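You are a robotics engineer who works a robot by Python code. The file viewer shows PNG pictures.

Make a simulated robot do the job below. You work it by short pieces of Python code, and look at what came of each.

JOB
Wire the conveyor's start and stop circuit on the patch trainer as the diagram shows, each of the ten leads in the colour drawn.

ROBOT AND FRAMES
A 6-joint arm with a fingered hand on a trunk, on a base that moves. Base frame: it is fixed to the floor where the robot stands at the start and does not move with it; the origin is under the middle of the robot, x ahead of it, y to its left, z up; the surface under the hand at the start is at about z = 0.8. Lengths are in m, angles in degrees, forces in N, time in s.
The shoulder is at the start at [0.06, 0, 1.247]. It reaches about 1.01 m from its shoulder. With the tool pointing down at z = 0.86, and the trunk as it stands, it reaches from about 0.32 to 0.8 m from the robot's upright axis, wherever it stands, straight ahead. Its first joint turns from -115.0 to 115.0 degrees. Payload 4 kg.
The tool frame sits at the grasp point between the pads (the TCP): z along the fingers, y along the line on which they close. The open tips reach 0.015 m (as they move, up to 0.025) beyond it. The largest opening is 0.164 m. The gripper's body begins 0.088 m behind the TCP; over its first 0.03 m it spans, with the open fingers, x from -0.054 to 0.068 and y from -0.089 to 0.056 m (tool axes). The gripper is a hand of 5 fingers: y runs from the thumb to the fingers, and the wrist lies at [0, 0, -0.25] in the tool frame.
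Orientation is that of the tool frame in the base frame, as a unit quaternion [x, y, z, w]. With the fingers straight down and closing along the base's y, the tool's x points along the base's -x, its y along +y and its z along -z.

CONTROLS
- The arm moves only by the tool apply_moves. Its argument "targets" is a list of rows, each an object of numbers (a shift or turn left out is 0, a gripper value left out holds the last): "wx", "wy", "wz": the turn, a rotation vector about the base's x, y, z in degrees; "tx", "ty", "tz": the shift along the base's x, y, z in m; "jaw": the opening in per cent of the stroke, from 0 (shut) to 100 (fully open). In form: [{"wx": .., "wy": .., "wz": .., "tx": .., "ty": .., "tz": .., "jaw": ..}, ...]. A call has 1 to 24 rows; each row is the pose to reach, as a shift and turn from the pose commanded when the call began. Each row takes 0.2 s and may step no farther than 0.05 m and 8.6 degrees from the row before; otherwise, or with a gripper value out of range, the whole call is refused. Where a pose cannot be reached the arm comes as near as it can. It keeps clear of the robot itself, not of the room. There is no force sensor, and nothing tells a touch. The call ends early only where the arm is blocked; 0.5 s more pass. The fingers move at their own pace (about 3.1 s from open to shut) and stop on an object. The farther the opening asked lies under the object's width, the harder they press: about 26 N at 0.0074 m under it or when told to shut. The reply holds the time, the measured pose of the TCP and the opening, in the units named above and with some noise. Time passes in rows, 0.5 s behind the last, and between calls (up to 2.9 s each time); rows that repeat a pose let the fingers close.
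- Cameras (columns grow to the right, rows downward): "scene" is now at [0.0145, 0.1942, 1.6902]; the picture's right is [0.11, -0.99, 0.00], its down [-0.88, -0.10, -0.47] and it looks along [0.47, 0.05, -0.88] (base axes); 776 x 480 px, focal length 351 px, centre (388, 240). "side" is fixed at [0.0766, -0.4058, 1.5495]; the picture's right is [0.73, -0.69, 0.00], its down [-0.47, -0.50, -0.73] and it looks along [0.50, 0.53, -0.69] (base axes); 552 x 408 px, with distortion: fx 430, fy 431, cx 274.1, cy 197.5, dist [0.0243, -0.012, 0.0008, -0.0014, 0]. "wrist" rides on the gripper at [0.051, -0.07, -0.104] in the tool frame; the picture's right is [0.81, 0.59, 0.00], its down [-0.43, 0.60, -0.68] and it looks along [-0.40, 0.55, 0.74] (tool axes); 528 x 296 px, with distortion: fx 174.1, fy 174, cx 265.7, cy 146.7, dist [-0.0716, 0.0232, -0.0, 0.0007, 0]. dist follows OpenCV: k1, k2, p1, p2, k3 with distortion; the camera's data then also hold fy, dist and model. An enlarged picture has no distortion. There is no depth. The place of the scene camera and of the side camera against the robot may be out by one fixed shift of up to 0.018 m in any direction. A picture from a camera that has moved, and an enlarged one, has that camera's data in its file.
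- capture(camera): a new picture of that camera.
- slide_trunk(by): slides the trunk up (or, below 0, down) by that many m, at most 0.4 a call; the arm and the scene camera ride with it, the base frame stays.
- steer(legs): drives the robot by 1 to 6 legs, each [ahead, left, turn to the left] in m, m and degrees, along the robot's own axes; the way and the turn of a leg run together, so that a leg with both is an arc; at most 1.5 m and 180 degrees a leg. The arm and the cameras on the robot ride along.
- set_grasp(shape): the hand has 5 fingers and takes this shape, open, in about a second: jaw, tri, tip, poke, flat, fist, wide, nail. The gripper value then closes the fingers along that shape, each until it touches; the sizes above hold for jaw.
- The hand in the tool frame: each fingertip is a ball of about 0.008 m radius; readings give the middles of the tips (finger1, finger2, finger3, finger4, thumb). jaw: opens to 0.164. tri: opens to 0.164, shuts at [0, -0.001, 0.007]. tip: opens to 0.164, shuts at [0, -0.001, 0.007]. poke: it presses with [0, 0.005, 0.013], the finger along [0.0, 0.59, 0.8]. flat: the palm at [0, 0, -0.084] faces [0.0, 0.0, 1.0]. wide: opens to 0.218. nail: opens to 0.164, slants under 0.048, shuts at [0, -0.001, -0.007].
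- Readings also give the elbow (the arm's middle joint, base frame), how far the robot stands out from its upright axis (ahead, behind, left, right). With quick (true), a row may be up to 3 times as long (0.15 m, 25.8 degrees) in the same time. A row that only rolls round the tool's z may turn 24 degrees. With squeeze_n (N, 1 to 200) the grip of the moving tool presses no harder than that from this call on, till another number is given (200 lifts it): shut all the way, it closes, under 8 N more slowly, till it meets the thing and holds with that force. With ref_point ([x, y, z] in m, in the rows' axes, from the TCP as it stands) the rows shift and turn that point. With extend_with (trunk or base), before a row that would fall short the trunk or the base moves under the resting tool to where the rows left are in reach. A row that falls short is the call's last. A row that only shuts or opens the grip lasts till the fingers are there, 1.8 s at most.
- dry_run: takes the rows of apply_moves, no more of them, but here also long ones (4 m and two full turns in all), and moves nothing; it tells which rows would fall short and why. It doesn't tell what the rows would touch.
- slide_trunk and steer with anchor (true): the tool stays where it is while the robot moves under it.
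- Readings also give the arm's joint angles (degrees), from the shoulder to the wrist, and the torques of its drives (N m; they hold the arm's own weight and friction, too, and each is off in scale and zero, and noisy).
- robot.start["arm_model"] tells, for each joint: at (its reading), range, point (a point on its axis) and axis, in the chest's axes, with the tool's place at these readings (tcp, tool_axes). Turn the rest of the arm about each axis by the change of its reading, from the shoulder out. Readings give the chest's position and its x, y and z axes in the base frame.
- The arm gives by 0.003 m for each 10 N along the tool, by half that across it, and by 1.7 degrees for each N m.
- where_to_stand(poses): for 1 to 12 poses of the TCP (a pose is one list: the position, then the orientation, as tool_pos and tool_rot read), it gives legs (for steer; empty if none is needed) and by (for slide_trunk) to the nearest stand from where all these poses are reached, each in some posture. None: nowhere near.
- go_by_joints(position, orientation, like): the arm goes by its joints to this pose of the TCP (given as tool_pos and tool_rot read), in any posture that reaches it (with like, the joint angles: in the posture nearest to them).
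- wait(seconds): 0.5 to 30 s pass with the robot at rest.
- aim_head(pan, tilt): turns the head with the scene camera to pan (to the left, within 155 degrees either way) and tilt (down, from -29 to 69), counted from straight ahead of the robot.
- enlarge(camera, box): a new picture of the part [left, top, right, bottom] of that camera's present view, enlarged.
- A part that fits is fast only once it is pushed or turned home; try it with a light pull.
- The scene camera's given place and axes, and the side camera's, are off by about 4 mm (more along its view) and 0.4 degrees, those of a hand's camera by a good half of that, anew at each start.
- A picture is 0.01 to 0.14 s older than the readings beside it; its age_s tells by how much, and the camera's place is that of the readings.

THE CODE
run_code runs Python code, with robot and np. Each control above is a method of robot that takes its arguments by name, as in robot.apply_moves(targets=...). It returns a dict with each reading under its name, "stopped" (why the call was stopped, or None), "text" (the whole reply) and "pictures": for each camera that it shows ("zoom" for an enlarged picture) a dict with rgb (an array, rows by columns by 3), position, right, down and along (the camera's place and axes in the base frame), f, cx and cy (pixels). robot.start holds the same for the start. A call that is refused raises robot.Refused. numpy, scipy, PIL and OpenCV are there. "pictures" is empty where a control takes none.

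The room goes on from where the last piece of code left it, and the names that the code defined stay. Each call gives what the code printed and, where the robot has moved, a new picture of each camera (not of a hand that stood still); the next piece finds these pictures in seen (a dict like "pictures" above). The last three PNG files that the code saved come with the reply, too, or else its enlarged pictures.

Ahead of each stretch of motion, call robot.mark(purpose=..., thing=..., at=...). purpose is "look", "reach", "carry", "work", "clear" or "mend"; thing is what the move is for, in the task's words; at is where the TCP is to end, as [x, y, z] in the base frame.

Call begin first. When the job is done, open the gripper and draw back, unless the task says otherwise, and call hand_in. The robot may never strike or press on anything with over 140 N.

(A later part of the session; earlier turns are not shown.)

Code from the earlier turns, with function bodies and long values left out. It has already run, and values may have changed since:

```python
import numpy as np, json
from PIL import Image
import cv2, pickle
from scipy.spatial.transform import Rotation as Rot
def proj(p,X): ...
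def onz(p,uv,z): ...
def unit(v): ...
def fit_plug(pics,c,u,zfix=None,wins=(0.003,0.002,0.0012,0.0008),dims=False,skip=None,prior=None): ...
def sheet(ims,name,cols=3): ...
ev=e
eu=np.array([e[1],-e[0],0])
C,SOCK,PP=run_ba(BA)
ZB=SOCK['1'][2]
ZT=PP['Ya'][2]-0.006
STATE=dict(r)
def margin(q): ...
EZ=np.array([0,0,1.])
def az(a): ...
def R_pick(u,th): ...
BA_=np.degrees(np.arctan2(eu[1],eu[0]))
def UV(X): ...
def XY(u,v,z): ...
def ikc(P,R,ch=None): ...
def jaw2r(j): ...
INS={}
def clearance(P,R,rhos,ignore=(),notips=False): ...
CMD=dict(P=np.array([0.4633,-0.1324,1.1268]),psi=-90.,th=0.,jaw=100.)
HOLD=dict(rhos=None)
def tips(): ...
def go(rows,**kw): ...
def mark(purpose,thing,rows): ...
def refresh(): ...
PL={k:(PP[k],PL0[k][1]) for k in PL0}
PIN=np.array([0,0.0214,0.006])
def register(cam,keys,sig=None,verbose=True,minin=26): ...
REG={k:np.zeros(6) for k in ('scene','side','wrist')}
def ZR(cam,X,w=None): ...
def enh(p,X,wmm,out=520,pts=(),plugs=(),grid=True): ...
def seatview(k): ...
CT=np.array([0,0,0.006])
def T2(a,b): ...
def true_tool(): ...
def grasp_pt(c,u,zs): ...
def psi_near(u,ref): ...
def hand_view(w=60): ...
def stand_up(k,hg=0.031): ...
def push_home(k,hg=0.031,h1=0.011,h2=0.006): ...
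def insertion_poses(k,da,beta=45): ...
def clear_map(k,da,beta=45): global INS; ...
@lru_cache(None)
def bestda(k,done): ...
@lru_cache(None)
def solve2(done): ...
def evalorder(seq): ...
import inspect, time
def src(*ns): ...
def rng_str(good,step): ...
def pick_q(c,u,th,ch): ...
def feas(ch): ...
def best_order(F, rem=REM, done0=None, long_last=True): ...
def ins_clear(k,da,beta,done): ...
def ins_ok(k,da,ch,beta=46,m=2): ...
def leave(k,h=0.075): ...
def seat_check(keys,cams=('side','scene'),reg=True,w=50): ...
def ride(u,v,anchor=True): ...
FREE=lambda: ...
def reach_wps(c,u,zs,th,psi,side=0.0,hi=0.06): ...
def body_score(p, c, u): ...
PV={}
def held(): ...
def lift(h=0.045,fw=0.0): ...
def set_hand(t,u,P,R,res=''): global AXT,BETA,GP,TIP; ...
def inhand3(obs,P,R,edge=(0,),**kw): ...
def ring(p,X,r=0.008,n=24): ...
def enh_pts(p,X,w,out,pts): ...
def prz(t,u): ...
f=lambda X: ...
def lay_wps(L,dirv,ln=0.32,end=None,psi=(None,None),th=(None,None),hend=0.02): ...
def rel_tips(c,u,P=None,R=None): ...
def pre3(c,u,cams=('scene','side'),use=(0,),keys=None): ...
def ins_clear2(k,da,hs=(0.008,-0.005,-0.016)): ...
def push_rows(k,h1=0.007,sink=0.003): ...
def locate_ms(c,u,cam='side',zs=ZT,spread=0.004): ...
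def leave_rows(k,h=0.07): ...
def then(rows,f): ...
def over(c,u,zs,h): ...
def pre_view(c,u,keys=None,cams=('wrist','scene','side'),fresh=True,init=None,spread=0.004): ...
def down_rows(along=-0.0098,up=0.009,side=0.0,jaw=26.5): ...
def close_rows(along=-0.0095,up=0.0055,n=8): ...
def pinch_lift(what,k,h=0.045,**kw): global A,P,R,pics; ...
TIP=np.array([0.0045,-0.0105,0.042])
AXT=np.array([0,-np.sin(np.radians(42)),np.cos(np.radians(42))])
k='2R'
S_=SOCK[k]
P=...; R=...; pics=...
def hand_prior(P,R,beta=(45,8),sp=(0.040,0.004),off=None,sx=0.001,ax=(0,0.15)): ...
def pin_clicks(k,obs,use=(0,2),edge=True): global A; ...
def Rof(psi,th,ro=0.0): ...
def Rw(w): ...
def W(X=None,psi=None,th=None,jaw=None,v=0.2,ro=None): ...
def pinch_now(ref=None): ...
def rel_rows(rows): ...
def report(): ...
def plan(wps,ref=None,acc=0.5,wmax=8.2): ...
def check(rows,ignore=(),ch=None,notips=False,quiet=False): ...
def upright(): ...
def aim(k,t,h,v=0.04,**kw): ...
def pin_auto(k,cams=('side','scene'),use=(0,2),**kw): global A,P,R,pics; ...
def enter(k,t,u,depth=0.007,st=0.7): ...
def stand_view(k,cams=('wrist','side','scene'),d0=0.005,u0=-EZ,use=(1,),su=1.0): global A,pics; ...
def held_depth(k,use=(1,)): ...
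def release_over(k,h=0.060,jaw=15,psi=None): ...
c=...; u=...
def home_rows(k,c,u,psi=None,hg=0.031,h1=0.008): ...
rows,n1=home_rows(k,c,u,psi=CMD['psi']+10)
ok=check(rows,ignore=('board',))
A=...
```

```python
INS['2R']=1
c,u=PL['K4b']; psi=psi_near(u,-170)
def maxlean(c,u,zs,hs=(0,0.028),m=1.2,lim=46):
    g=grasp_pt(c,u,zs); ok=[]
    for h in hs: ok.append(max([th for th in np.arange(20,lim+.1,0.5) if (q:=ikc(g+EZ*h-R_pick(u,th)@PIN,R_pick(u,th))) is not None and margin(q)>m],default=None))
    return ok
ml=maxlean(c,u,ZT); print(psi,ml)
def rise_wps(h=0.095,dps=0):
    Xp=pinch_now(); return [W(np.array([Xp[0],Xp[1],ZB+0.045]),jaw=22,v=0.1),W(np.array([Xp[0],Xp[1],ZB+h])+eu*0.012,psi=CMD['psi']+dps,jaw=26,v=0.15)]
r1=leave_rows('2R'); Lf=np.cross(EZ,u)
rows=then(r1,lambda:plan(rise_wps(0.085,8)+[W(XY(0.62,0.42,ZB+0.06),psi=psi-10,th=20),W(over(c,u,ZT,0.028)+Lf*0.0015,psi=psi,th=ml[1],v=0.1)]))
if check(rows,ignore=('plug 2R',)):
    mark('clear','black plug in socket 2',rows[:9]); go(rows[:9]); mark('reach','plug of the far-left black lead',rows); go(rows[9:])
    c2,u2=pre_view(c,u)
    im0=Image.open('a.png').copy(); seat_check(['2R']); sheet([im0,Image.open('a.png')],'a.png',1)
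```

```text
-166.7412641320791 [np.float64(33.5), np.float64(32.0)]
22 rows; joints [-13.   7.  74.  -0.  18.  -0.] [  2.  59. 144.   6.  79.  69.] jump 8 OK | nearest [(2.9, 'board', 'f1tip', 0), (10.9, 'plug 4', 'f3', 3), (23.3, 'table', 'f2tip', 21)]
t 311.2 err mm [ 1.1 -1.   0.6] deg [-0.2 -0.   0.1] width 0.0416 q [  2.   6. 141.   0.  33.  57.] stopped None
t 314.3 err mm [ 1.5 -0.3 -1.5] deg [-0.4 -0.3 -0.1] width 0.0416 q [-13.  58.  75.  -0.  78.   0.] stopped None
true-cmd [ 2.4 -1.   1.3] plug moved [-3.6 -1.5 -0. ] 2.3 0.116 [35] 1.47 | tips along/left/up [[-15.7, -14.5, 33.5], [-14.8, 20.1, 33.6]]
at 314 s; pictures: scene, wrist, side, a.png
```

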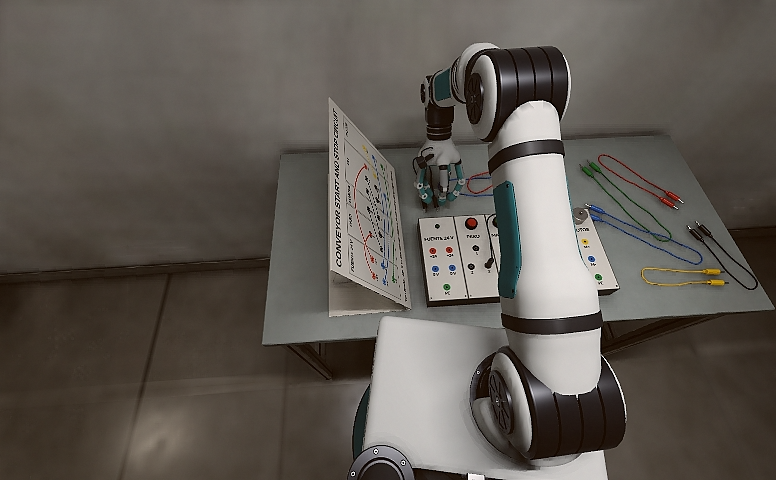

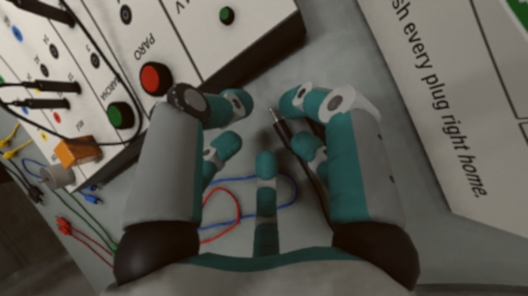

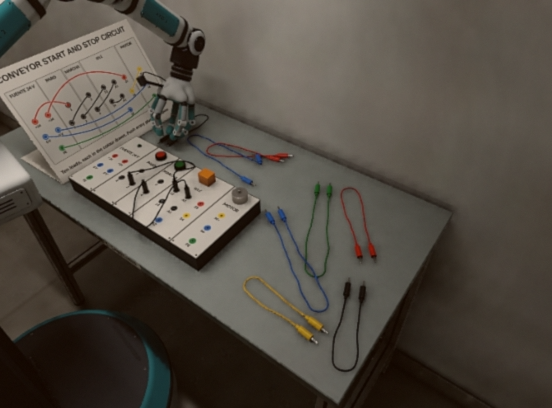

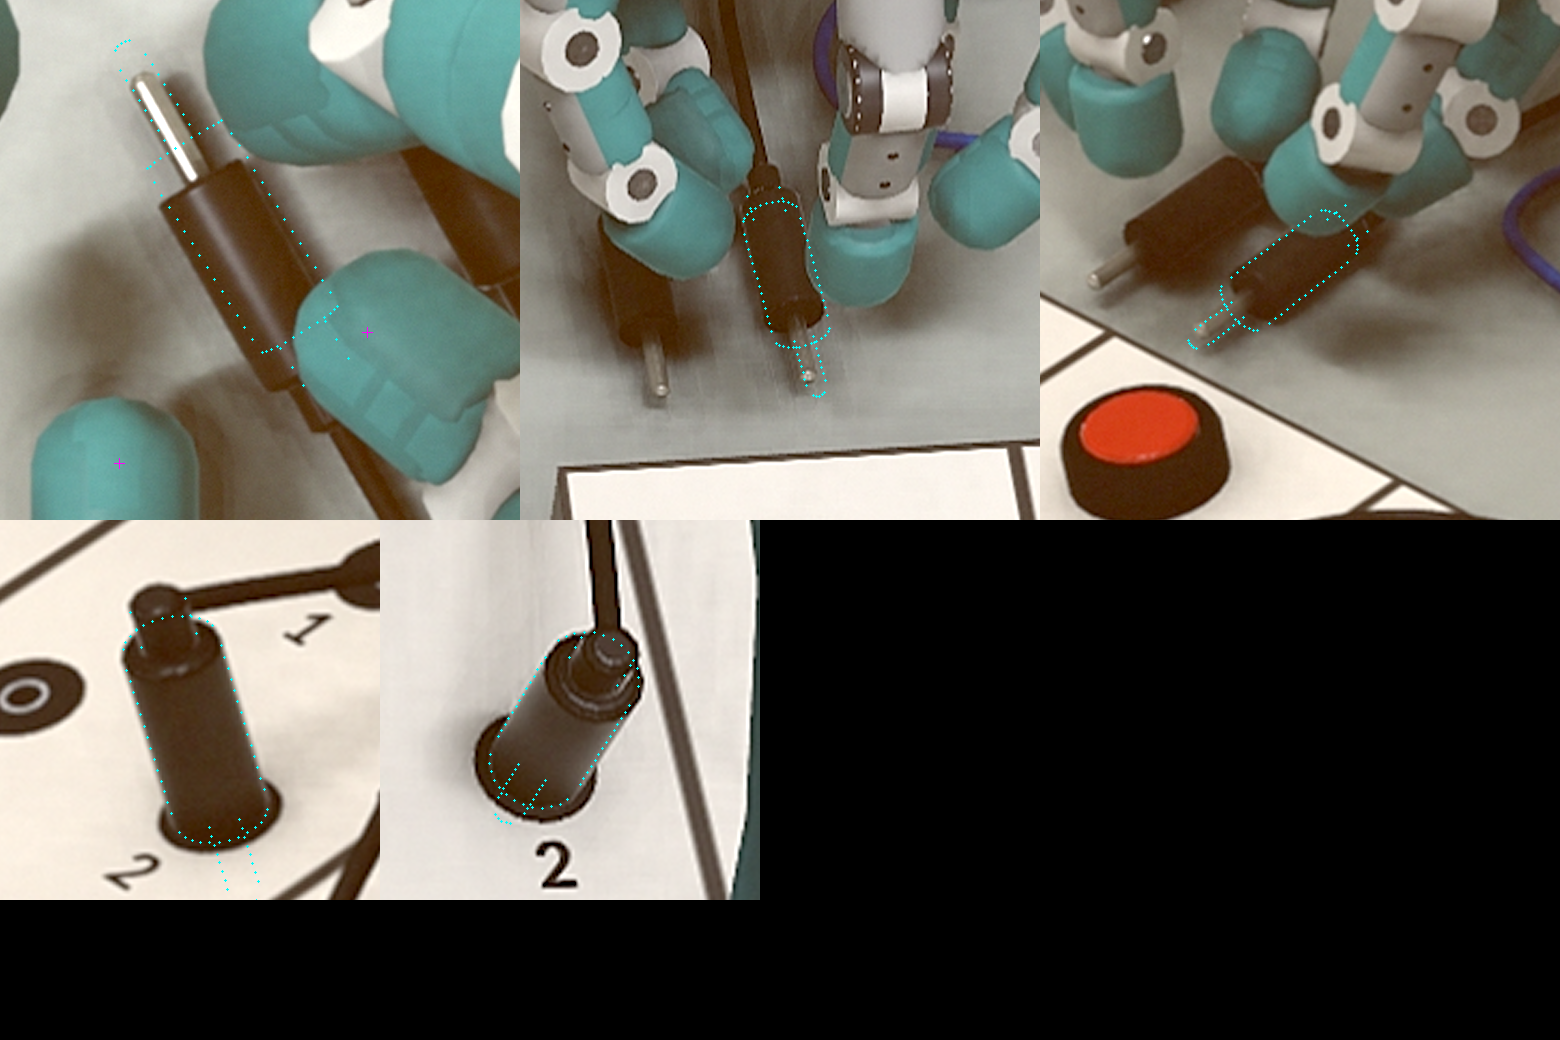

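```python
def body_score(p,c,u):
    img=cv2.GaussianBlur(np.asarray(p['rgb']).astype(np.float32),(0,0),1.0)
    view=unit(c-p['position']); n=unit(np.cross(u,view)); L=np.linspace(-0.013,0.013,14)
    def smp(X):
        m=proj(p,np.array(X)).astype(np.float32); return np.log(cv2.remap(img,m[:,0][None],m[:,1][None],cv2.INTER_LINEAR)[0]+8)
    df=lambda a,b:np.mean(np.linalg.norm(smp(a)-smp(b),axis=1).clip(0,0.6))
    s=sum(df([c+u*l+n*sg*0.0053 for l in L],[c+u*l+n*sg*0.0067 for l in L]) for sg in (-1,1))
    e=abs(view@u)/np.sqrt(1-(view@u)**2)*0.004
    s+=1.5*df([c+u*(0.0145+e-0.0015)+n*l for l in (-0.0045,-0.0035,0.0035,0.0045)],[c+u*(0.0145+e+0.0015)+n*l for l in (-0.0045,-0.0035,0.0035,0.0045)])
    pin=smp([c+u*l for l in np.linspace(0.019,0.028,6)]); b=smp([c+u*l for l in L]); s+=0.5*np.clip(pin.min(1).mean()-b.min(1).mean(),0,1.5)
    return s
c2,u2=pre_view(c,u,fresh=False,spread=0.003)
```

```text
true-cmd [ 2.4 -1.   1.3] plug moved [ 1.7 -1.8  0. ] -0.4 0.057 [60] 3.0 | tips along/left/up [[-9.8, -16.7, 33.5], [-10.7, 17.9, 33.6]]
at 314 s; pictures: a.png
```

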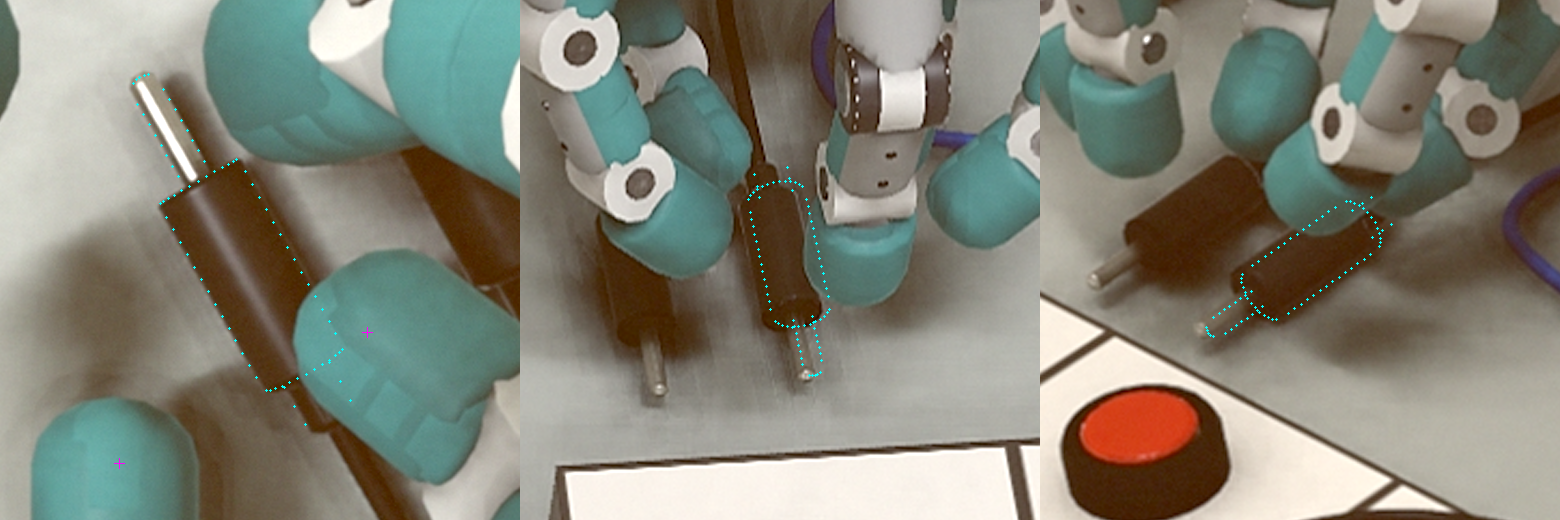

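```python
def down_rows(along=-0.0098,up=0.009,side=0.0,th=None):
    m=PV['tl'].mean(0); u=PV['u']; L=np.cross(EZ,u); d=u*(along-m[0])+L*(side-m[1])+EZ*(up-m[2]); X=pinch_now()
    ps=CMD['psi']+np.clip(psi_near(u,CMD['psi'])-CMD['psi'],-10,10)
    return plan([W(X+d*[1,1,0.45],psi=ps,v=0.05),W(X+d,th=th,v=0.04)])
rows=down_rows(along=-0.011,side=0.0013,th=33.5)
if check(rows,notips=True): go(rows); c2,u2=pre_view(c2,u2,spread=0.002)
```

```text
3 rows; joints [-13.  60.  71.  -0.  78.  -0.] [-13.  63.  74.  -0.  79.  -0.] jump 2 OK | nearest [(2.4, 'table', 'f2', 2), (30.0, 'board', 'f5tip', 1), (37.3, 'wall', 'wrist', 2)]
t 315.2 err mm [ 1.5 -1.4 -0. ] deg [-0.3 -0.1  0.1] width 0.0424 q [-13.  62.  72.  -0.  79.   0.] stopped None
true-cmd [3.8 0.2 1.6] plug moved [0.7 1.3 0. ] -0.3 0.048 [62] 2.85 | tips along/left/up [[-10.8, -14.2, 9.6], [-12.2, 18.7, 9.3]]
at 315 s; pictures: scene, wrist, side, a.png
```

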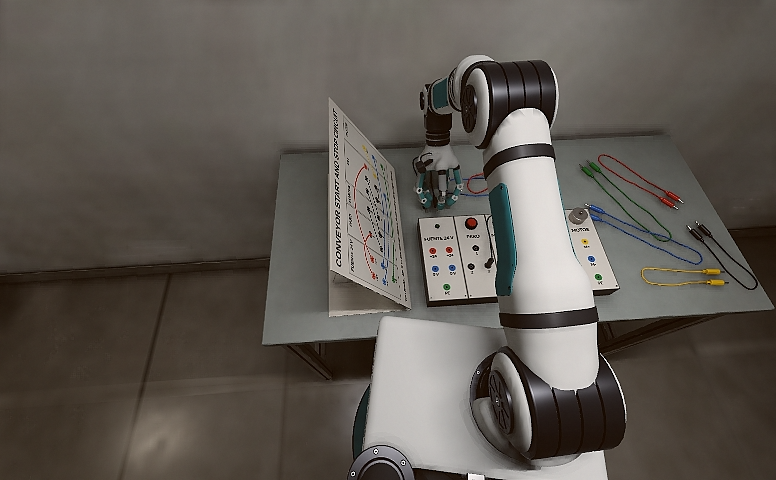

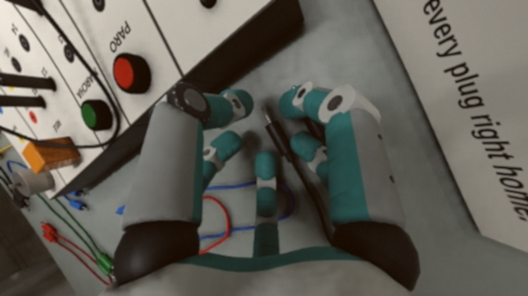

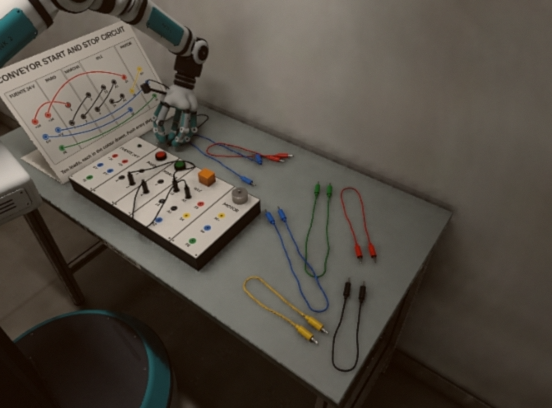

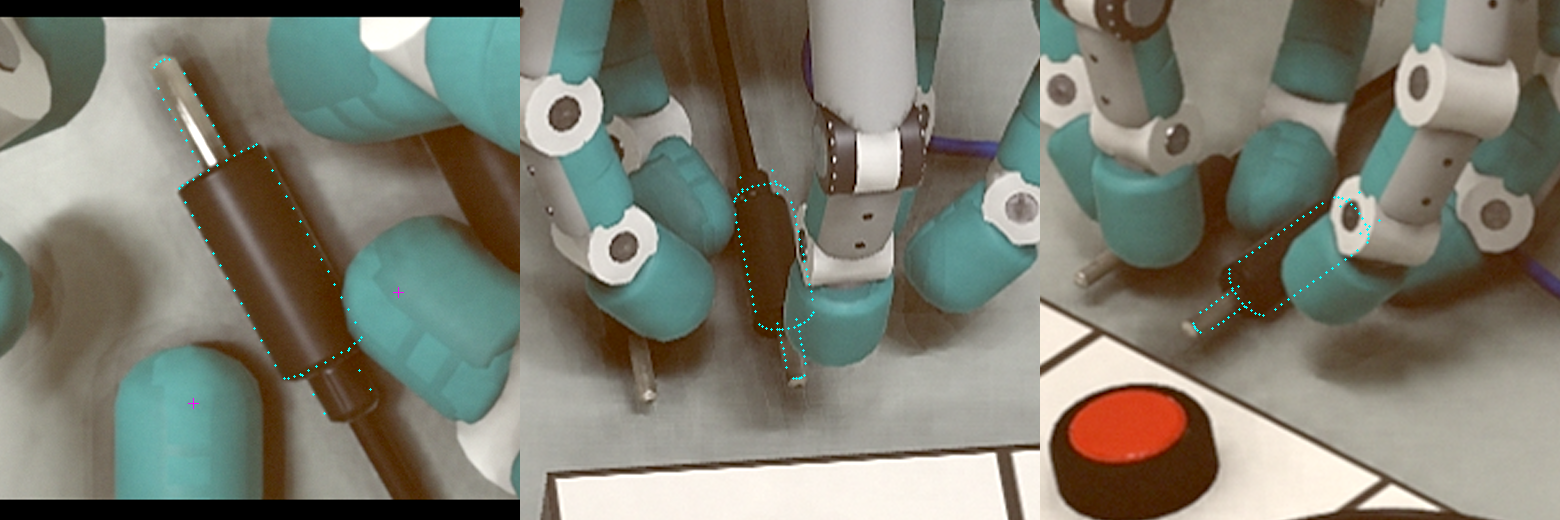

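```python
PV['tl'][0,1]=-0.0155
def lift(h=0.045,th=None):
    HOLD['rhos']=np.array(STATE['fingertips']); return plan([W(pinch_now()+EZ*h,th=th,v=0.08)])
def pinch_lift(what,k,h=0.045,th=None,**kw):
    global A,pics,P,R
    rows=close_rows(**kw); go(rows,squeeze_n=10)
    if held():
        rows=lift(h,th); robot.mark(purpose='carry',thing=what+' to socket '+k,at=[float(x) for x in SOCK[k]+EZ*0.03]); go(rows); tips(); HOLD['rhos']=np.array(STATE['fingertips'])
    A,pics,P,R=hand_view()
pinch_lift('black plug','3',h=0.05,th=24,along=-0.011,up=0.006)
```

```text
shift [-0.8  1.5 -3.5]
t 318.4 err mm [ 1.  -0.9  1.8] deg [-0.4 -0.1  0.3] width 0.0 q [-13.  62.  72.  -0.  79.   0.] stopped None
tips mm [[10.3, -3.3, 8.5], [7.3, 7.8, 8.4], [-13.2, 14.9, 5.9], [-9.3, 0.0, 9.2], [-0.2, -5.6, 7.6]]
t 319.7 err mm [ 2.5 -2.1 -0.8] deg [-0.1  0.1 -0. ] width 0.0 q [-13.  50.  85.  -0.  69.   0.] stopped None
tips mm [[10.5, -0.5, 8.3], [3.2, 8.0, 5.9], [-8.2, 13.0, 3.8], [-7.2, 2.3, 8.6], [0.6, -4.1, 6.3]]
at 320 s; pictures: scene, wrist, side, a.png
```

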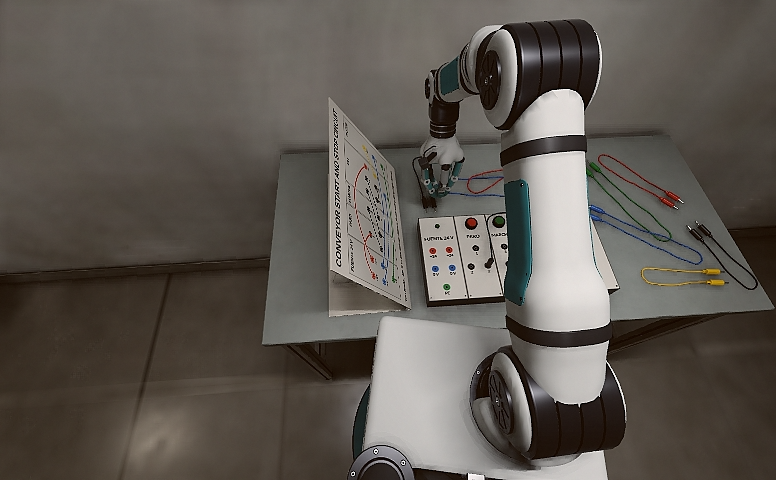

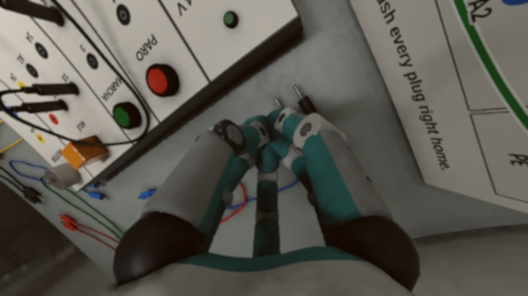

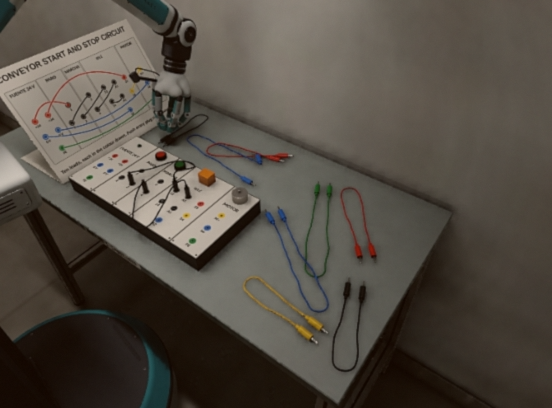

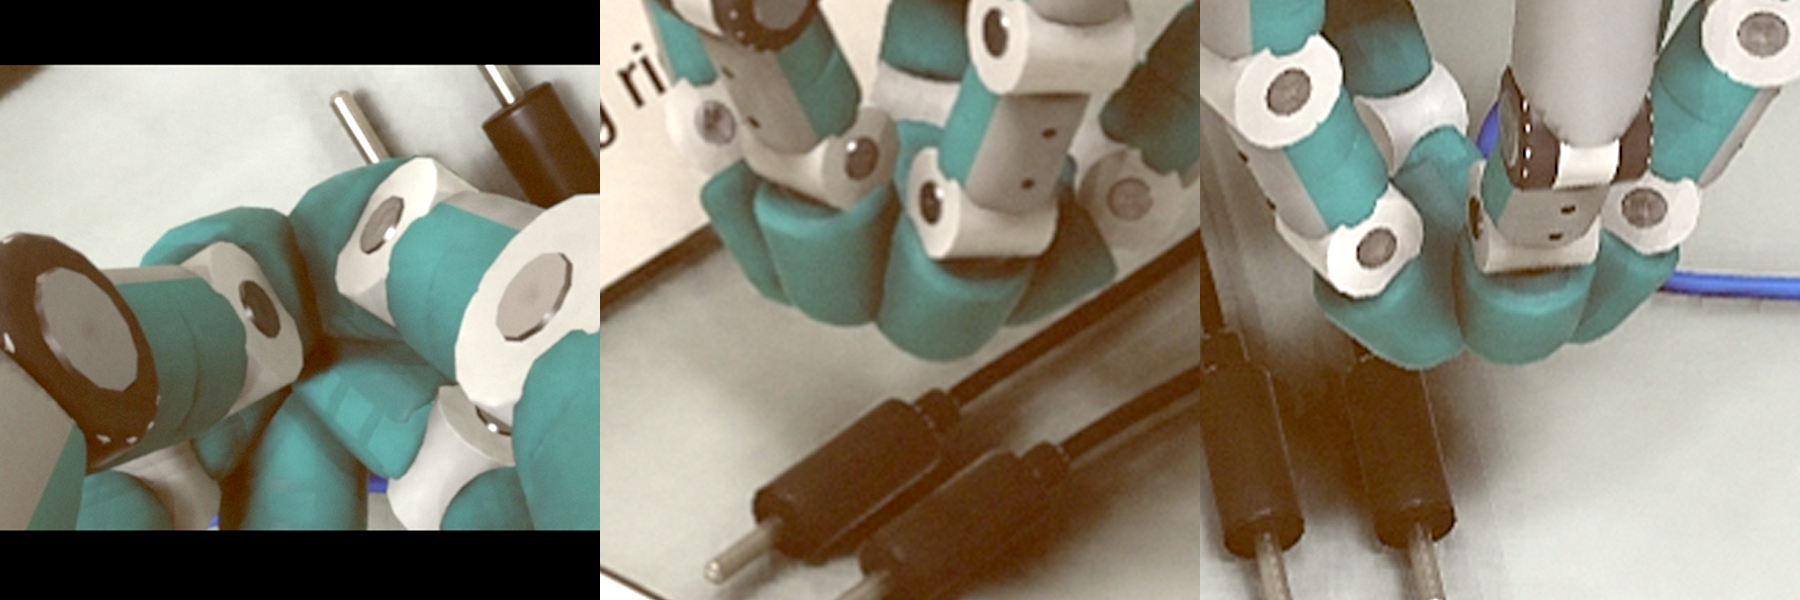

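```python
HOLD['rhos']=None; refresh()
for cam in ('side','scene'): register(cam,FREE(),verbose=False)
X=XY(0.635,0.45,ZT+0.006); pics=[ZR('side',X),ZR('scene',X)]; A=[enh(p,X,110,out=700) for p in pics]; sheet([a[0] for a in A],'a.png')
```

```text
at 320 s; pictures: a.png
```

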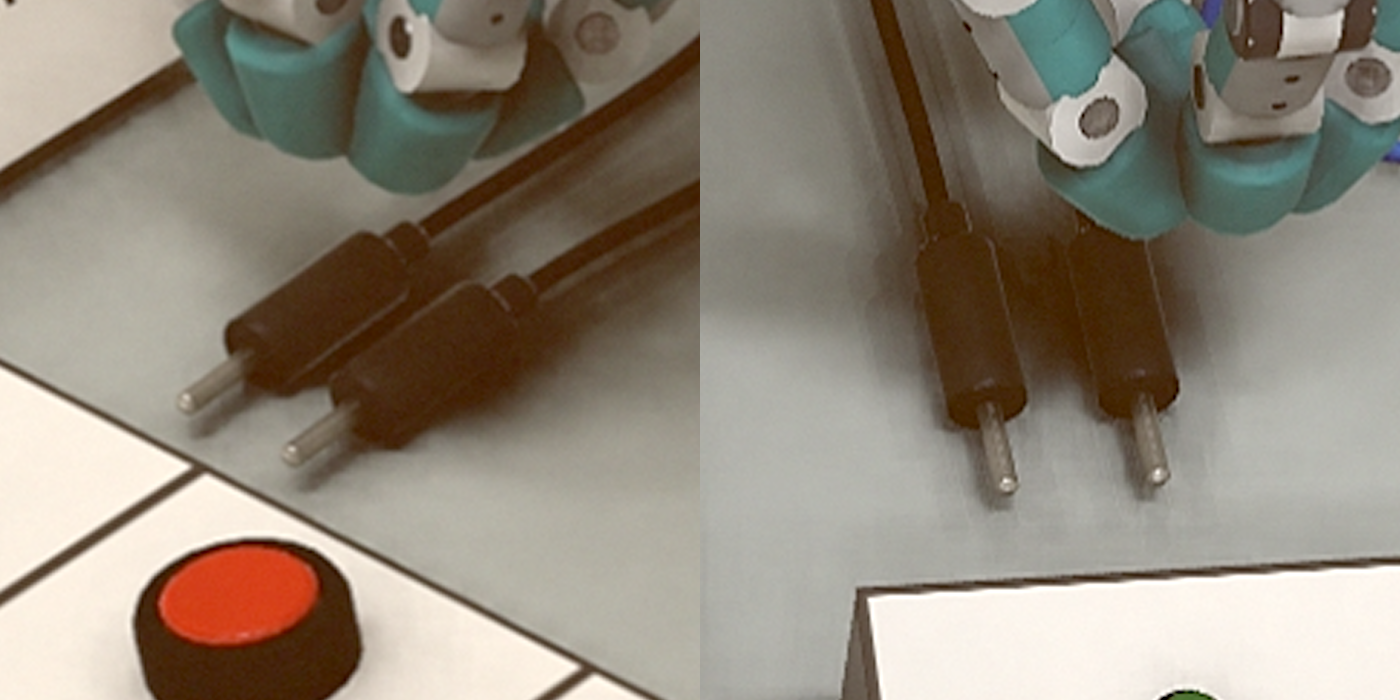

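```python
def from_clicks(i,tip,rear,zs=ZT,use=None):
    t=onz(pics[i],A[i][1](tip),zs+0.006); r_=onz(pics[i],A[i][1](rear),zs+0.006); u=unit(t-r_); c=(t-u*0.0305+r_+u*0.0225)/2
    c,u,info=fit_plug([pics[j] for j in (use or (i,))],c,u,zfix=zs+0.006,wins=(0.0015,0.001,0.0007)); print(np.round(UV(c),4),round(np.degrees(np.arctan2(u[1],u[0]))-BA_,1),info['n'],info['med']); return c,u
PL['K4a']=from_clicks(0,(185,404),(420,237),use=(0,1)); PL['K4b']=from_clicks(0,(290,457),(526,289),use=(0,1))
for (uu,vv,d) in ((0.645,0.405,130),(0.645,0.405,120),(0.65,0.41,135),(0.65,0.46,130),(0.66,0.46,120),(0.66,0.40,110)):
    c=XY(uu,vv,ZT+0.006); u=az(BA_+d); ml=maxlean(c,u,ZT); R_=R_pick(u,45); P_=grasp_pt(c,u,ZT)-R_@PIN
    print(uu,vv,d,ml,clearance(P_,R_,[jaw2r(26)]*5,ignore=('table',))[:2],np.round(ikc(P_,R_)))
```

```text
[0.6394 0.462  0.8035] -176.0 [59, 61] 0.11
[0.6395 0.4382 0.8035] -176.3 [44, 59] 0.107
0.645 0.405 130 [np.float64(42.0), np.float64(41.0)] [(np.float64(34.1), 'board', 'f4'), (np.float64(39.5), 'PARO', 'f4')] [ 2. 67.  0. 69. 26. 83. 25.]
0.645 0.405 120 [np.float64(46.0), np.float64(45.5)] [(np.float64(27.5), 'board', 'f4'), (np.float64(31.9), 'PARO', 'f4')] [ 4. 64.  0. 75. 31. 78. 29.]
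0.65 0.41 135 [np.float64(40.0), np.float64(38.5)] [(np.float64(36.0), 'wall', 'wrist'), (np.float64(42.5), 'board', 'f4')] [ 0. 69.  0. 65. 24. 86. 24.]
0.65 0.46 130 [np.float64(43.5), np.float64(42.5)] [(np.float64(38.6), 'board', 'f4'), (np.float64(38.9), 'card', 'f1tip')] [-3. 66.  0. 71. 29. 81. 28.]
0.66 0.46 120 [np.float64(46.0), np.float64(46.0)] [(np.float64(40.7), 'board', 'f4'), (np.float64(41.3), 'card', 'f1tip')] [-1. 64.  0. 74. 34. 76. 32.]
0.66 0.4 110 [np.float64(46.0), np.float64(46.0)] [(np.float64(35.0), 'board', 'f4'), (np.float64(40.7), 'PARO', 'f4')] [ 6. 63.  0. 77. 36. 74. 32.]
at 320 s; pictures: none, as the robot has not moved
```

```python
c,u=PL['K4a']; psi=psi_near(u,-170); Lf=np.cross(EZ,u); g=grasp_pt(c,u,ZT)-Lf*0.0015
P,R=true_tool(); off=np.array([0.001,-0.001,0.001])
rows=plan([W(g-u*0.02+EZ*0.025-off,psi=psi,th=30,jaw=24,v=0.06),W(g-u*0.019+EZ*0.005-off,th=31.5,v=0.05),W(g-u*0.0+EZ*0.0035-off,th=33,v=0.035)])
if check(rows,notips=True):
    mark('mend','plug of the far-left black lead',rows); go(rows,squeeze_n=200); tips(); c2,u2=pre_view(c,u)
```

```text
9 rows; joints [-16.  53.  68.   0.  71.   0.] [-14.  64.  82.   1.  80.   1.] jump 4 OK | nearest [(2.1, 'table', 'f2', 8), (23.0, 'card', 'f2', 6), (28.5, 'wall', 'wrist', 5)]
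t 322.1 err mm [0.7 0.2 0.1] deg [-0.1 -0.3 -0.1] width 0.0389 q [-16.  62.  72.   1.  78.   1.] stopped None
tips mm [[25.9, -7.9, 5.8], [15.3, 21.4, 5.9], [-15.3, 22.1, 6.5], [-26.1, -8.8, 7.2], [0.3, -27.9, 7.1]]
true-cmd [ 2.6 -0.1  1.9] plug moved [ 1.8  3.7 -0. ] -0.2 0.093 [64] 2.4 | tips along/left/up [[-8.8, -14.2, 10.4], [-9.1, 16.4, 9.5]]
at 322 s; pictures: scene, wrist, side, a.png
```

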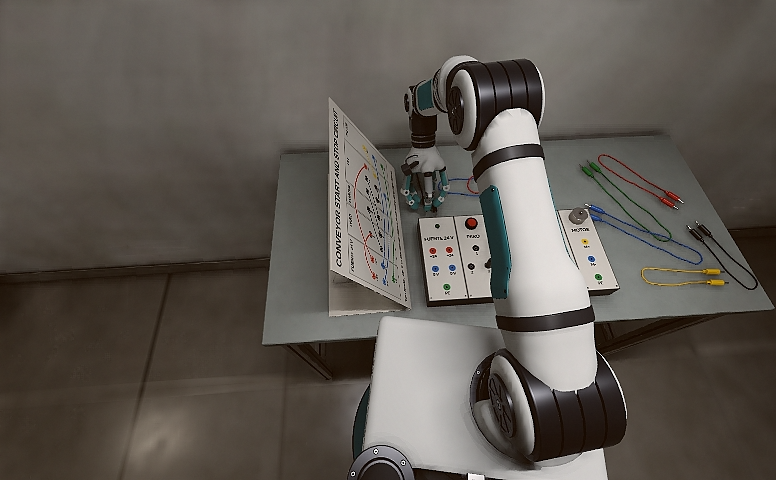

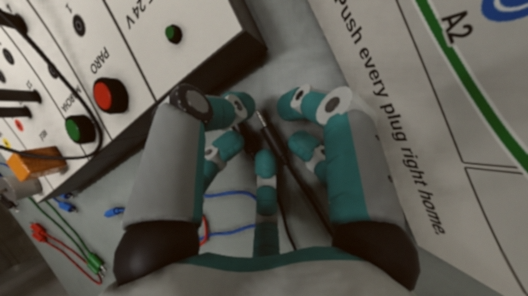

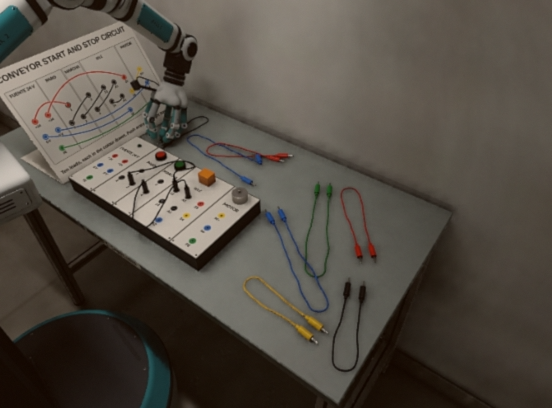

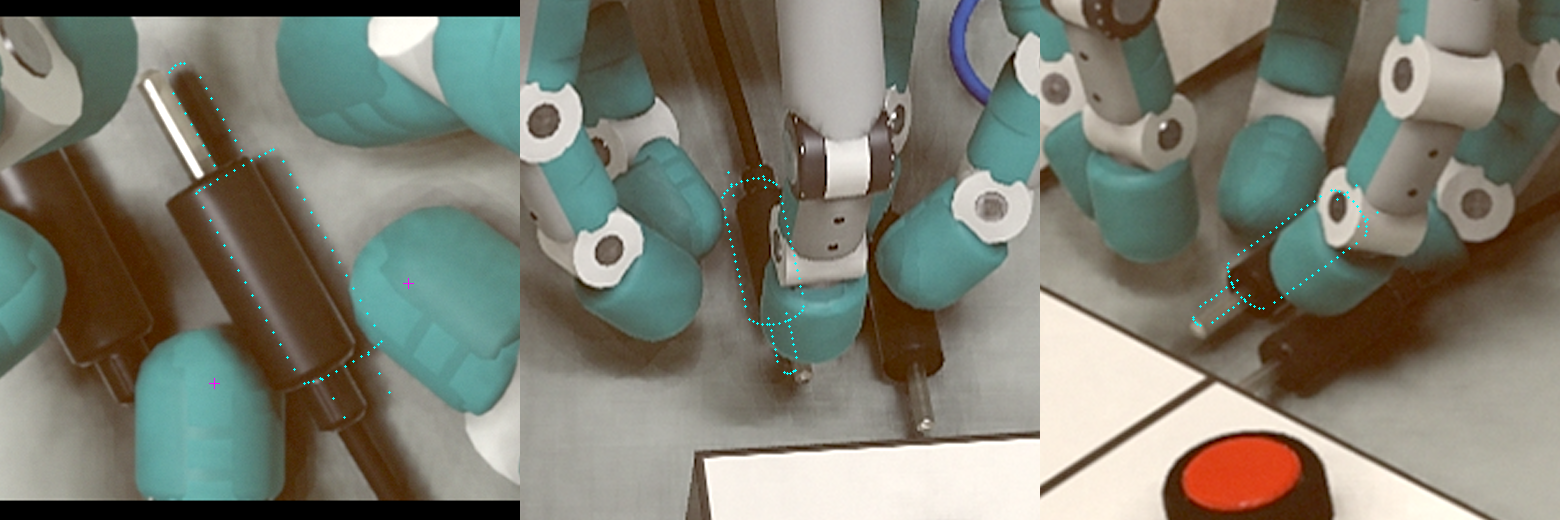

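```python
def grid_plug(p,c,u,rl=0.006,ra=0.006,ry=6):
    img=np.log(cv2.GaussianBlur(np.asarray(p['rgb']).astype(np.float32),(0,0),1.0)+8)
    def smp(X):
        sh=X.shape[:-1]; m=proj(p,X.reshape(-1,3)).astype(np.float32); n=len(m); pad=(-n)%1000; m=np.vstack([m,np.zeros((pad,2),np.float32)]).reshape(-1,1000,2)
        return cv2.remap(img,m[...,0],m[...,1],cv2.INTER_LINEAR,borderMode=cv2.BORDER_REPLICATE).reshape(-1,3)[:n].reshape(*sh,3)
    def run(c,u,ls,as_,ys):
        best=None; L=unit(np.cross(EZ,u)); C=(c+ls[:,None,None]*L+as_[None,:,None]*u).reshape(-1,1,3)
        for y in ys:
            uu=Rot.from_rotvec(EZ*np.radians(y)).apply(u); view=unit(c-p['position']); n=unit(np.cross(uu,view)); m=np.cross(n,uu); m*=np.sign(m@view)
            pt=lambda al,la,mm=0:C+np.outer(np.broadcast_to(al,np.broadcast(al,la).shape),uu)+np.outer(np.broadcast_to(la,np.broadcast(al,la).shape),n)+m*mm
            df=lambda a,b,cl=0.35:np.linalg.norm(smp(a)-smp(b),axis=-1).clip(0,cl).mean(1)/cl
            Lb=np.linspace(-0.013,0.013,12); Lp=np.linspace(0.02,0.028,6); e=np.array([-0.0045,-0.0035,0.0035,0.0045])
            s=sum(df(pt(Lb,sg*0.0055),pt(Lb,sg*0.0067)) for sg in (-1,1))+0.5*sum(df(pt(Lp,sg*0.0014),pt(Lp,sg*0.0027),0.25) for sg in (-1,1))
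            k_=abs(view@uu)/np.sqrt(1-(view@uu)**2)*0.0045
            s+=0.6*df(pt(0.0145+k_-0.0008,e),pt(0.0145+k_+0.0008,e))+0.4*df(pt(-0.0145-k_+0.0008,e*1.15),pt(-0.0145-k_-0.0008,e*1.15))
            pin=smp(pt(Lp,0.0)).min(-1).mean(1); b=np.median(smp(pt(Lb,0.003)).min(-1),1); s+=np.clip(pin-b,0,0.8)/0.8
            i=np.argmax(s)
            if best is None or s[i]>best[0]: best=(float(s[i]),C[i,0],uu)
        return best
    s,c1,u1=run(c,u,np.arange(-rl,rl+1e-9,0.0005),np.arange(-ra,ra+1e-9,0.001),np.arange(-ry,ry+.1,2))
    s,c1,u1=run(c1,u1,np.arange(-0.0005,0.00051,0.00025),np.arange(-0.001,0.0011,0.00033),(-1,-0.5,0,0.5,1))
    return c1,u1,s
def pre_view(c,u,cams=('wrist','scene','side'),fresh=True,**kw):
    if fresh: refresh()
    REG['wrist']=np.zeros(6); P,R=true_tool(); T=P+np.array(STATE['fingertips'])@R.T
    hw=ZR('wrist',c,130); c2,u2,sc=grid_plug(hw,c,u,**kw); L=np.cross(EZ,u2)
    tl=np.array([[(t-c2)@u2,(t-c2)@L,t[2]-c2[2]+0.006] for t in T[1:3]]); PV.update(tl=tl,u=u2,c=c2,sc=sc)
    print('true-cmd',np.round((P-CMD['P'])*1e3,1),'plug moved',np.round((c2-c)*1e3,1),round(np.degrees(np.arcsin(np.cross(u,u2)[2])),1),'score',round(sc,2),'| tips along/left/up',np.round(tl*1e3,1).tolist())
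    sheet([enh(hw,c,70,plugs=[(c2,u2)],pts=T[1:3])[0]]+[enh(ZR(cam,c),c,110,plugs=[(c2,u2)])[0] for cam in cams[1:]],'a.png'); return c2,u2
t0=time.time(); c2,u2=pre_view(c,u); print(time.time()-t0)
```

```text
true-cmd [ 2.6 -0.1  1.9] plug moved [ 2. -1. -0.] 0.0 score 4.79 | tips along/left/up [[-9.7, -18.8, 10.4], [-10.0, 11.8, 9.5]]
5.937248945236206
at 322 s; pictures: a.png
```

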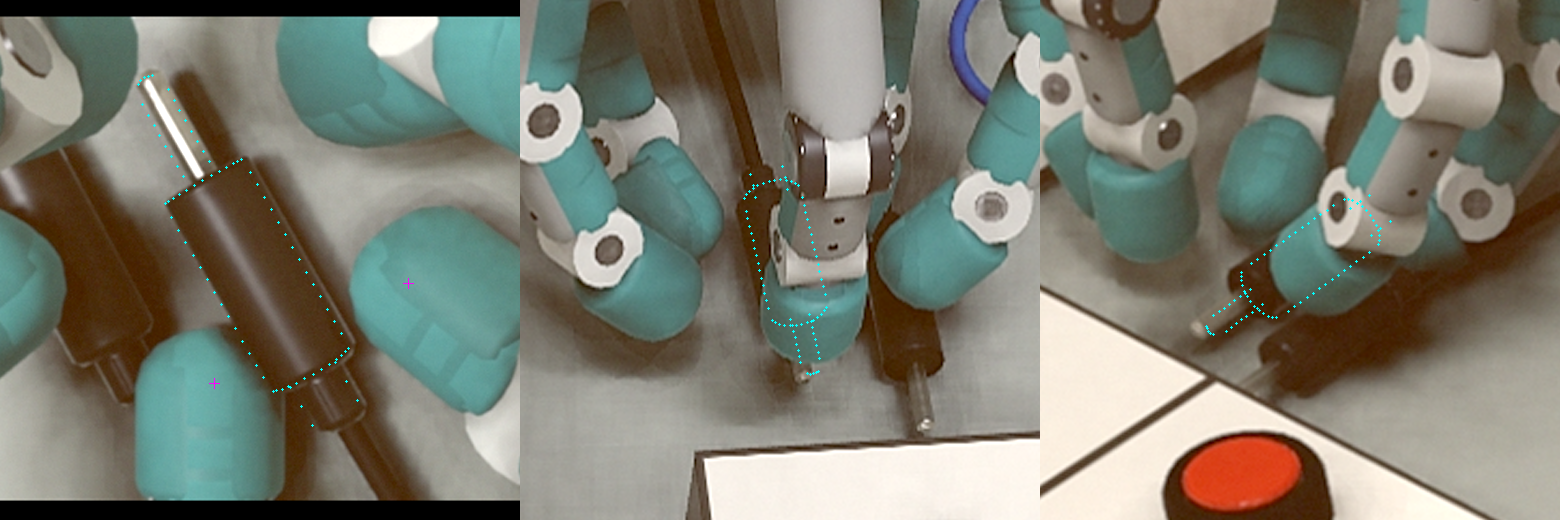

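```python
TM=lambda j:np.array([0,0.81*jaw2r(j),0.0063])
def rows_tm(keys):
    """keys: (X of the tips' middle, psi, th, jaw, number of rows); the tips' middle is steered for the opening of each row"""
    k0=np.array([*pinch_now(TM(CMD['jaw'])),CMD['psi'],CMD['th'],CMD['jaw']]); out=[]
    for X,ps,th,j,n in keys:
        k1=np.array([*(k0[:3] if X is None else X),k0[3] if ps is None else ps,k0[4] if th is None else th,k0[5] if j is None else j])
        for i in range(1,n+1):
            d=k0+(k1-k0)*i/n; out.append(dict(P=d[:3]-Rof(d[3],d[4])@TM(d[5]),psi=d[3],th=d[4],jaw=float(d[5]),ro=0.0))
        k0=k1
    return out
def tm_target(along,up,side=0.0):
    m=PV['tl'].mean(0); u=PV['u']; return pinch_now(TM(CMD['jaw']))+u*(along-m[0])+np.cross(EZ,u)*(side-m[1])+EZ*(up-m[2])
X0=tm_target(-0.008,0.0088); X1=X0+eu*0.028+ev*0.010; ps1=CMD['psi']-66
r1=rows_tm([(X0,None,None,20,2),(X0,None,None,14,2),(None,None,None,None,3)])
r2=then(r1,lambda:rows_tm([(X0*0.75+X1*0.25+EZ*0.002,CMD['psi']-8,None,None,2),(X1+EZ*0.002,ps1,35,None,8),(X1+EZ*0.001,None,36,20,2),(X1+EZ*0.0015-az(ps1)*0.002,None,46,24,3)]))
if check(r2,notips=True):
    go(r1,squeeze_n=10); T=tips()
    if 0.02<T[1][0]-T[2][0]<0.028:
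        go(r2[len(r1):]); tips(); u=az(ps1); c=X1+u*0.008; c[2]=ZT+0.006; c2,u2=pre_view(c,u,ry=12)
```

```text
22 rows; joints [-16.  59.  68.   1.  65.   1.] [-2. 65. 80. 37. 80. 37.] jump 4 OK | nearest [(0.4, 'table', 'f2', 3), (24.2, 'card', 'f1tip', 18), (28.4, 'wall', 'wrist', 9)]
t 324.0 err mm [ 2.  -1.5 -0.4] deg [-0.1 -0.3 -0.1] width 0.0251 q [-16.  63.  71.   1.  79.   1.] stopped None
tips mm [[9.1, -2.7, 1.0], [11.9, 8.5, 2.7], [-10.8, 9.3, 3.3], [-10.1, -2.9, 1.4], [0.3, -12.6, 2.4]]
t 327.5 err mm [ 0.7 -1.9  0.2] deg [-0.3  0.1 -0. ] width 0.0396 q [-2. 64. 73. 37. 77. 34.] stopped None
tips mm [[25.8, -8.1, 6.3], [15.2, 23.3, 6.4], [-15.9, 24.1, 6.4], [-26.1, -9.5, 6.6], [-0.3, -27.8, 6.4]]
true-cmd [ 2.4 -3.2  1.1] plug moved [ 2. -1.  0.] -10.5 score 4.11 | tips along/left/up [[-9.9, -16.1, 8.3], [-16.1, 14.4, 7.9]]
at 328 s; pictures: scene, wrist, side, a.png
```

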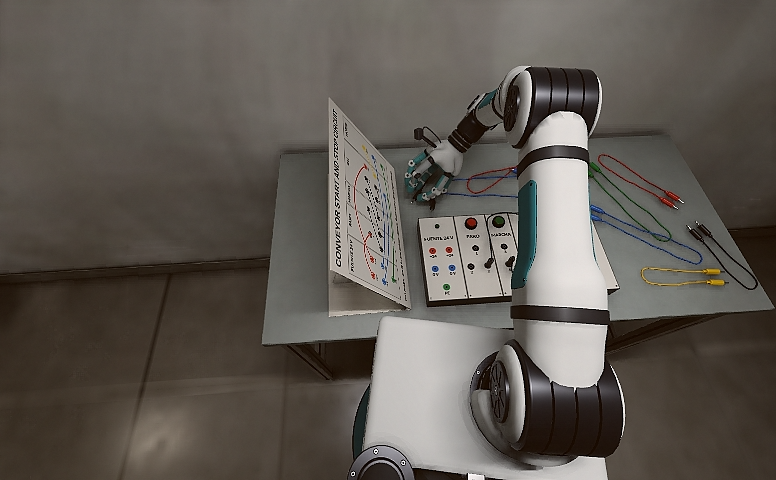

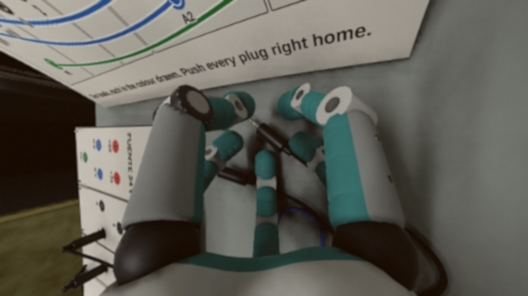

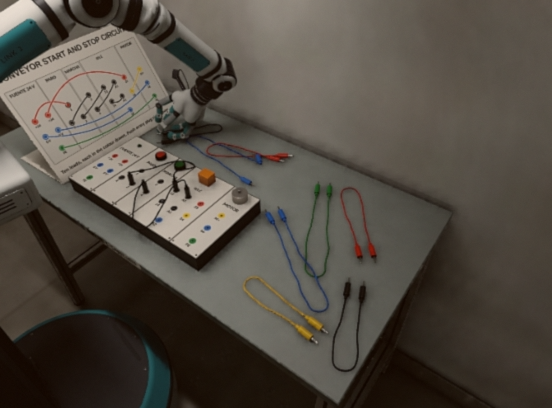

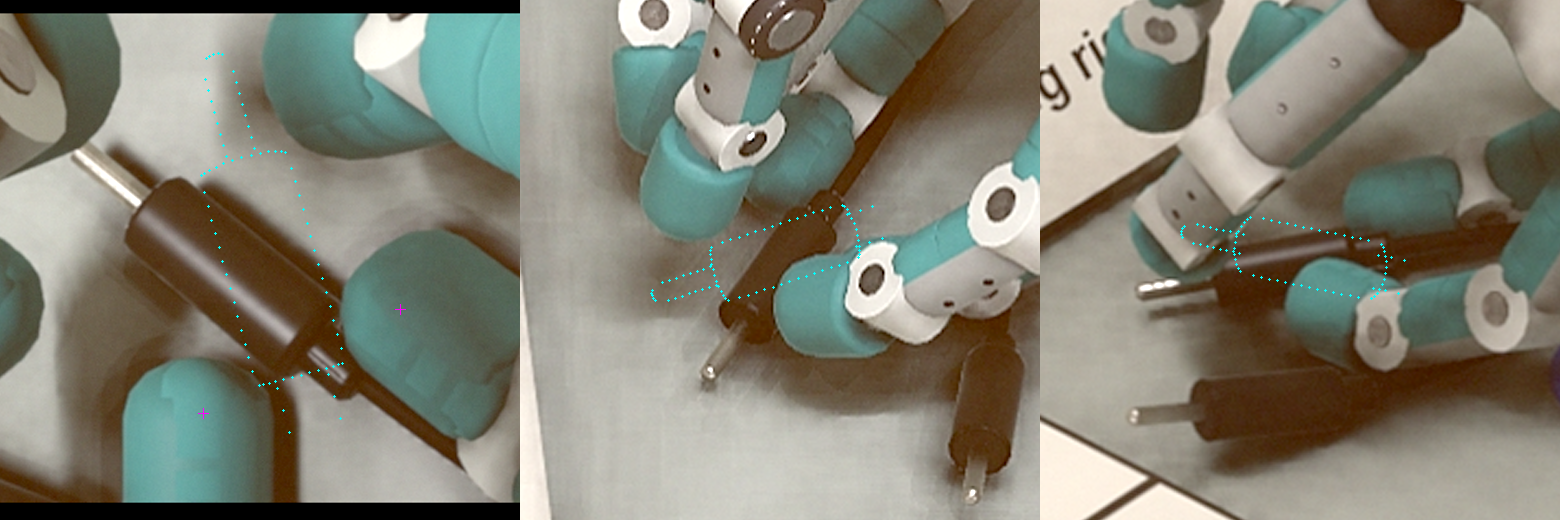

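```python
u=az(CMD['psi']+26); c=c2+az(CMD['psi']+90)*0.004+u*0.002
c2,u2=pre_view(c,u,fresh=False); print(np.round(UV(c2),4),psi_near(u2,CMD['psi'])-BA_+360,CMD['psi']-BA_+360,CMD['th'])
for d in (125,130,135,140,145): print(d,maxlean(c2-np.array([0.002,-0.001,0]),az(BA_+d),ZT,hs=(0,),m=0.8))
```

```text
true-cmd [ 2.4 -3.2  1.1] plug moved [-1.4  0.9  0. ] 1.0 score 4.69 | tips along/left/up [[-23.1, -10.0, 8.3], [-9.5, 18.0, 7.9]]
[0.6668 0.478  0.8035] 144.96003273601983 117.9600327360198 46.0
125 [np.float64(46.0)]
130 [np.float64(43.0)]
135 [np.float64(41.0)]
140 [np.float64(39.0)]
145 [np.float64(37.0)]
at 328 s; pictures: a.png
```

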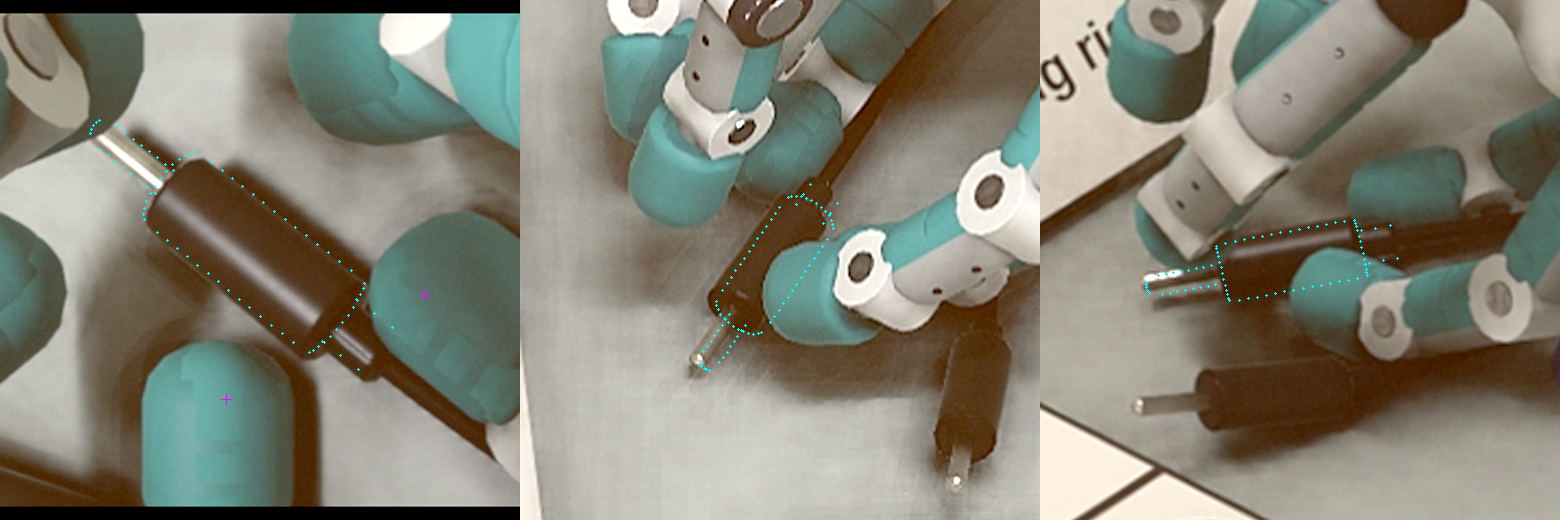

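```python
Xn=pinch_now(TM(CMD['jaw'])); X0=tm_target(-0.0085,0.0088); L=np.cross(EZ,PV['u']); ps=BA_+130-360
Xa=Xn+L*((X0-Xn)@L)+(X0-Xn)@PV['u']*PV['u']*0.15+EZ*0.003
r1=rows_tm([(Xa,CMD['psi']+6,44.5,26.5,2),(X0+EZ*0.001,ps,43,26.5,2),(X0,None,None,20,2),(X0,None,None,12,2),(None,None,None,None,4)])
def lift_view(what,k,h=0.045,th=None):
    global A,pics,P,R
    if held():
        rows=lift(h,th); check(rows,quiet=True); robot.mark(purpose='carry',thing=what+' to socket '+k,at=[float(x) for x in SOCK[k]+EZ*0.03]); go(rows); tips(); HOLD['rhos']=np.array(STATE['fingertips'])
    A,pics,P,R=hand_view()
if check(r1,notips=True):
    go(r1[:4],squeeze_n=200); go(r1[4:],squeeze_n=10); lift_view('black plug','3',th=36)
```

```text
12 rows; joints [-6. 65. 67. 29. 78. 31.] [-3. 67. 71. 35. 80. 34.] jump 2 OK | nearest [(1.4, 'table', 'f2', 7), (17.8, 'card', 'f1tip', 3), (32.5, 'wall', 'wrist', 7)]
t 329.3 err mm [ 1.3 -0.9 -0.6] deg [-0.4  0.1  0.4] width 0.0418 q [-6. 65. 70. 29. 80. 31.] stopped None
t 331.4 err mm [-0.3 -0.3 -2. ] deg [-0.3  0.   0.2] width 0.0191 q [-6. 67. 68. 29. 80. 31.] stopped None
tips mm [[13.1, -4.3, 3.8], [12.5, 12.3, 5.2], [-12.8, 11.7, 5.1], [-12.7, -4.0, 3.3], [0.8, -15.3, 5.1]]
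t 332.7 err mm [ 1.2 -0.1 -1. ] deg [-0.1  0.3  0. ] width 0.0201 q [-7. 57. 76. 26. 75. 33.] stopped None
tips mm [[16.8, -5.5, 6.6], [12.2, 15.1, 6.8], [-11.6, 14.1, 6.9], [-17.3, -5.4, 8.0], [-0.3, -18.2, 7.3]]
at 333 s; pictures: scene, wrist, side, a.png
```

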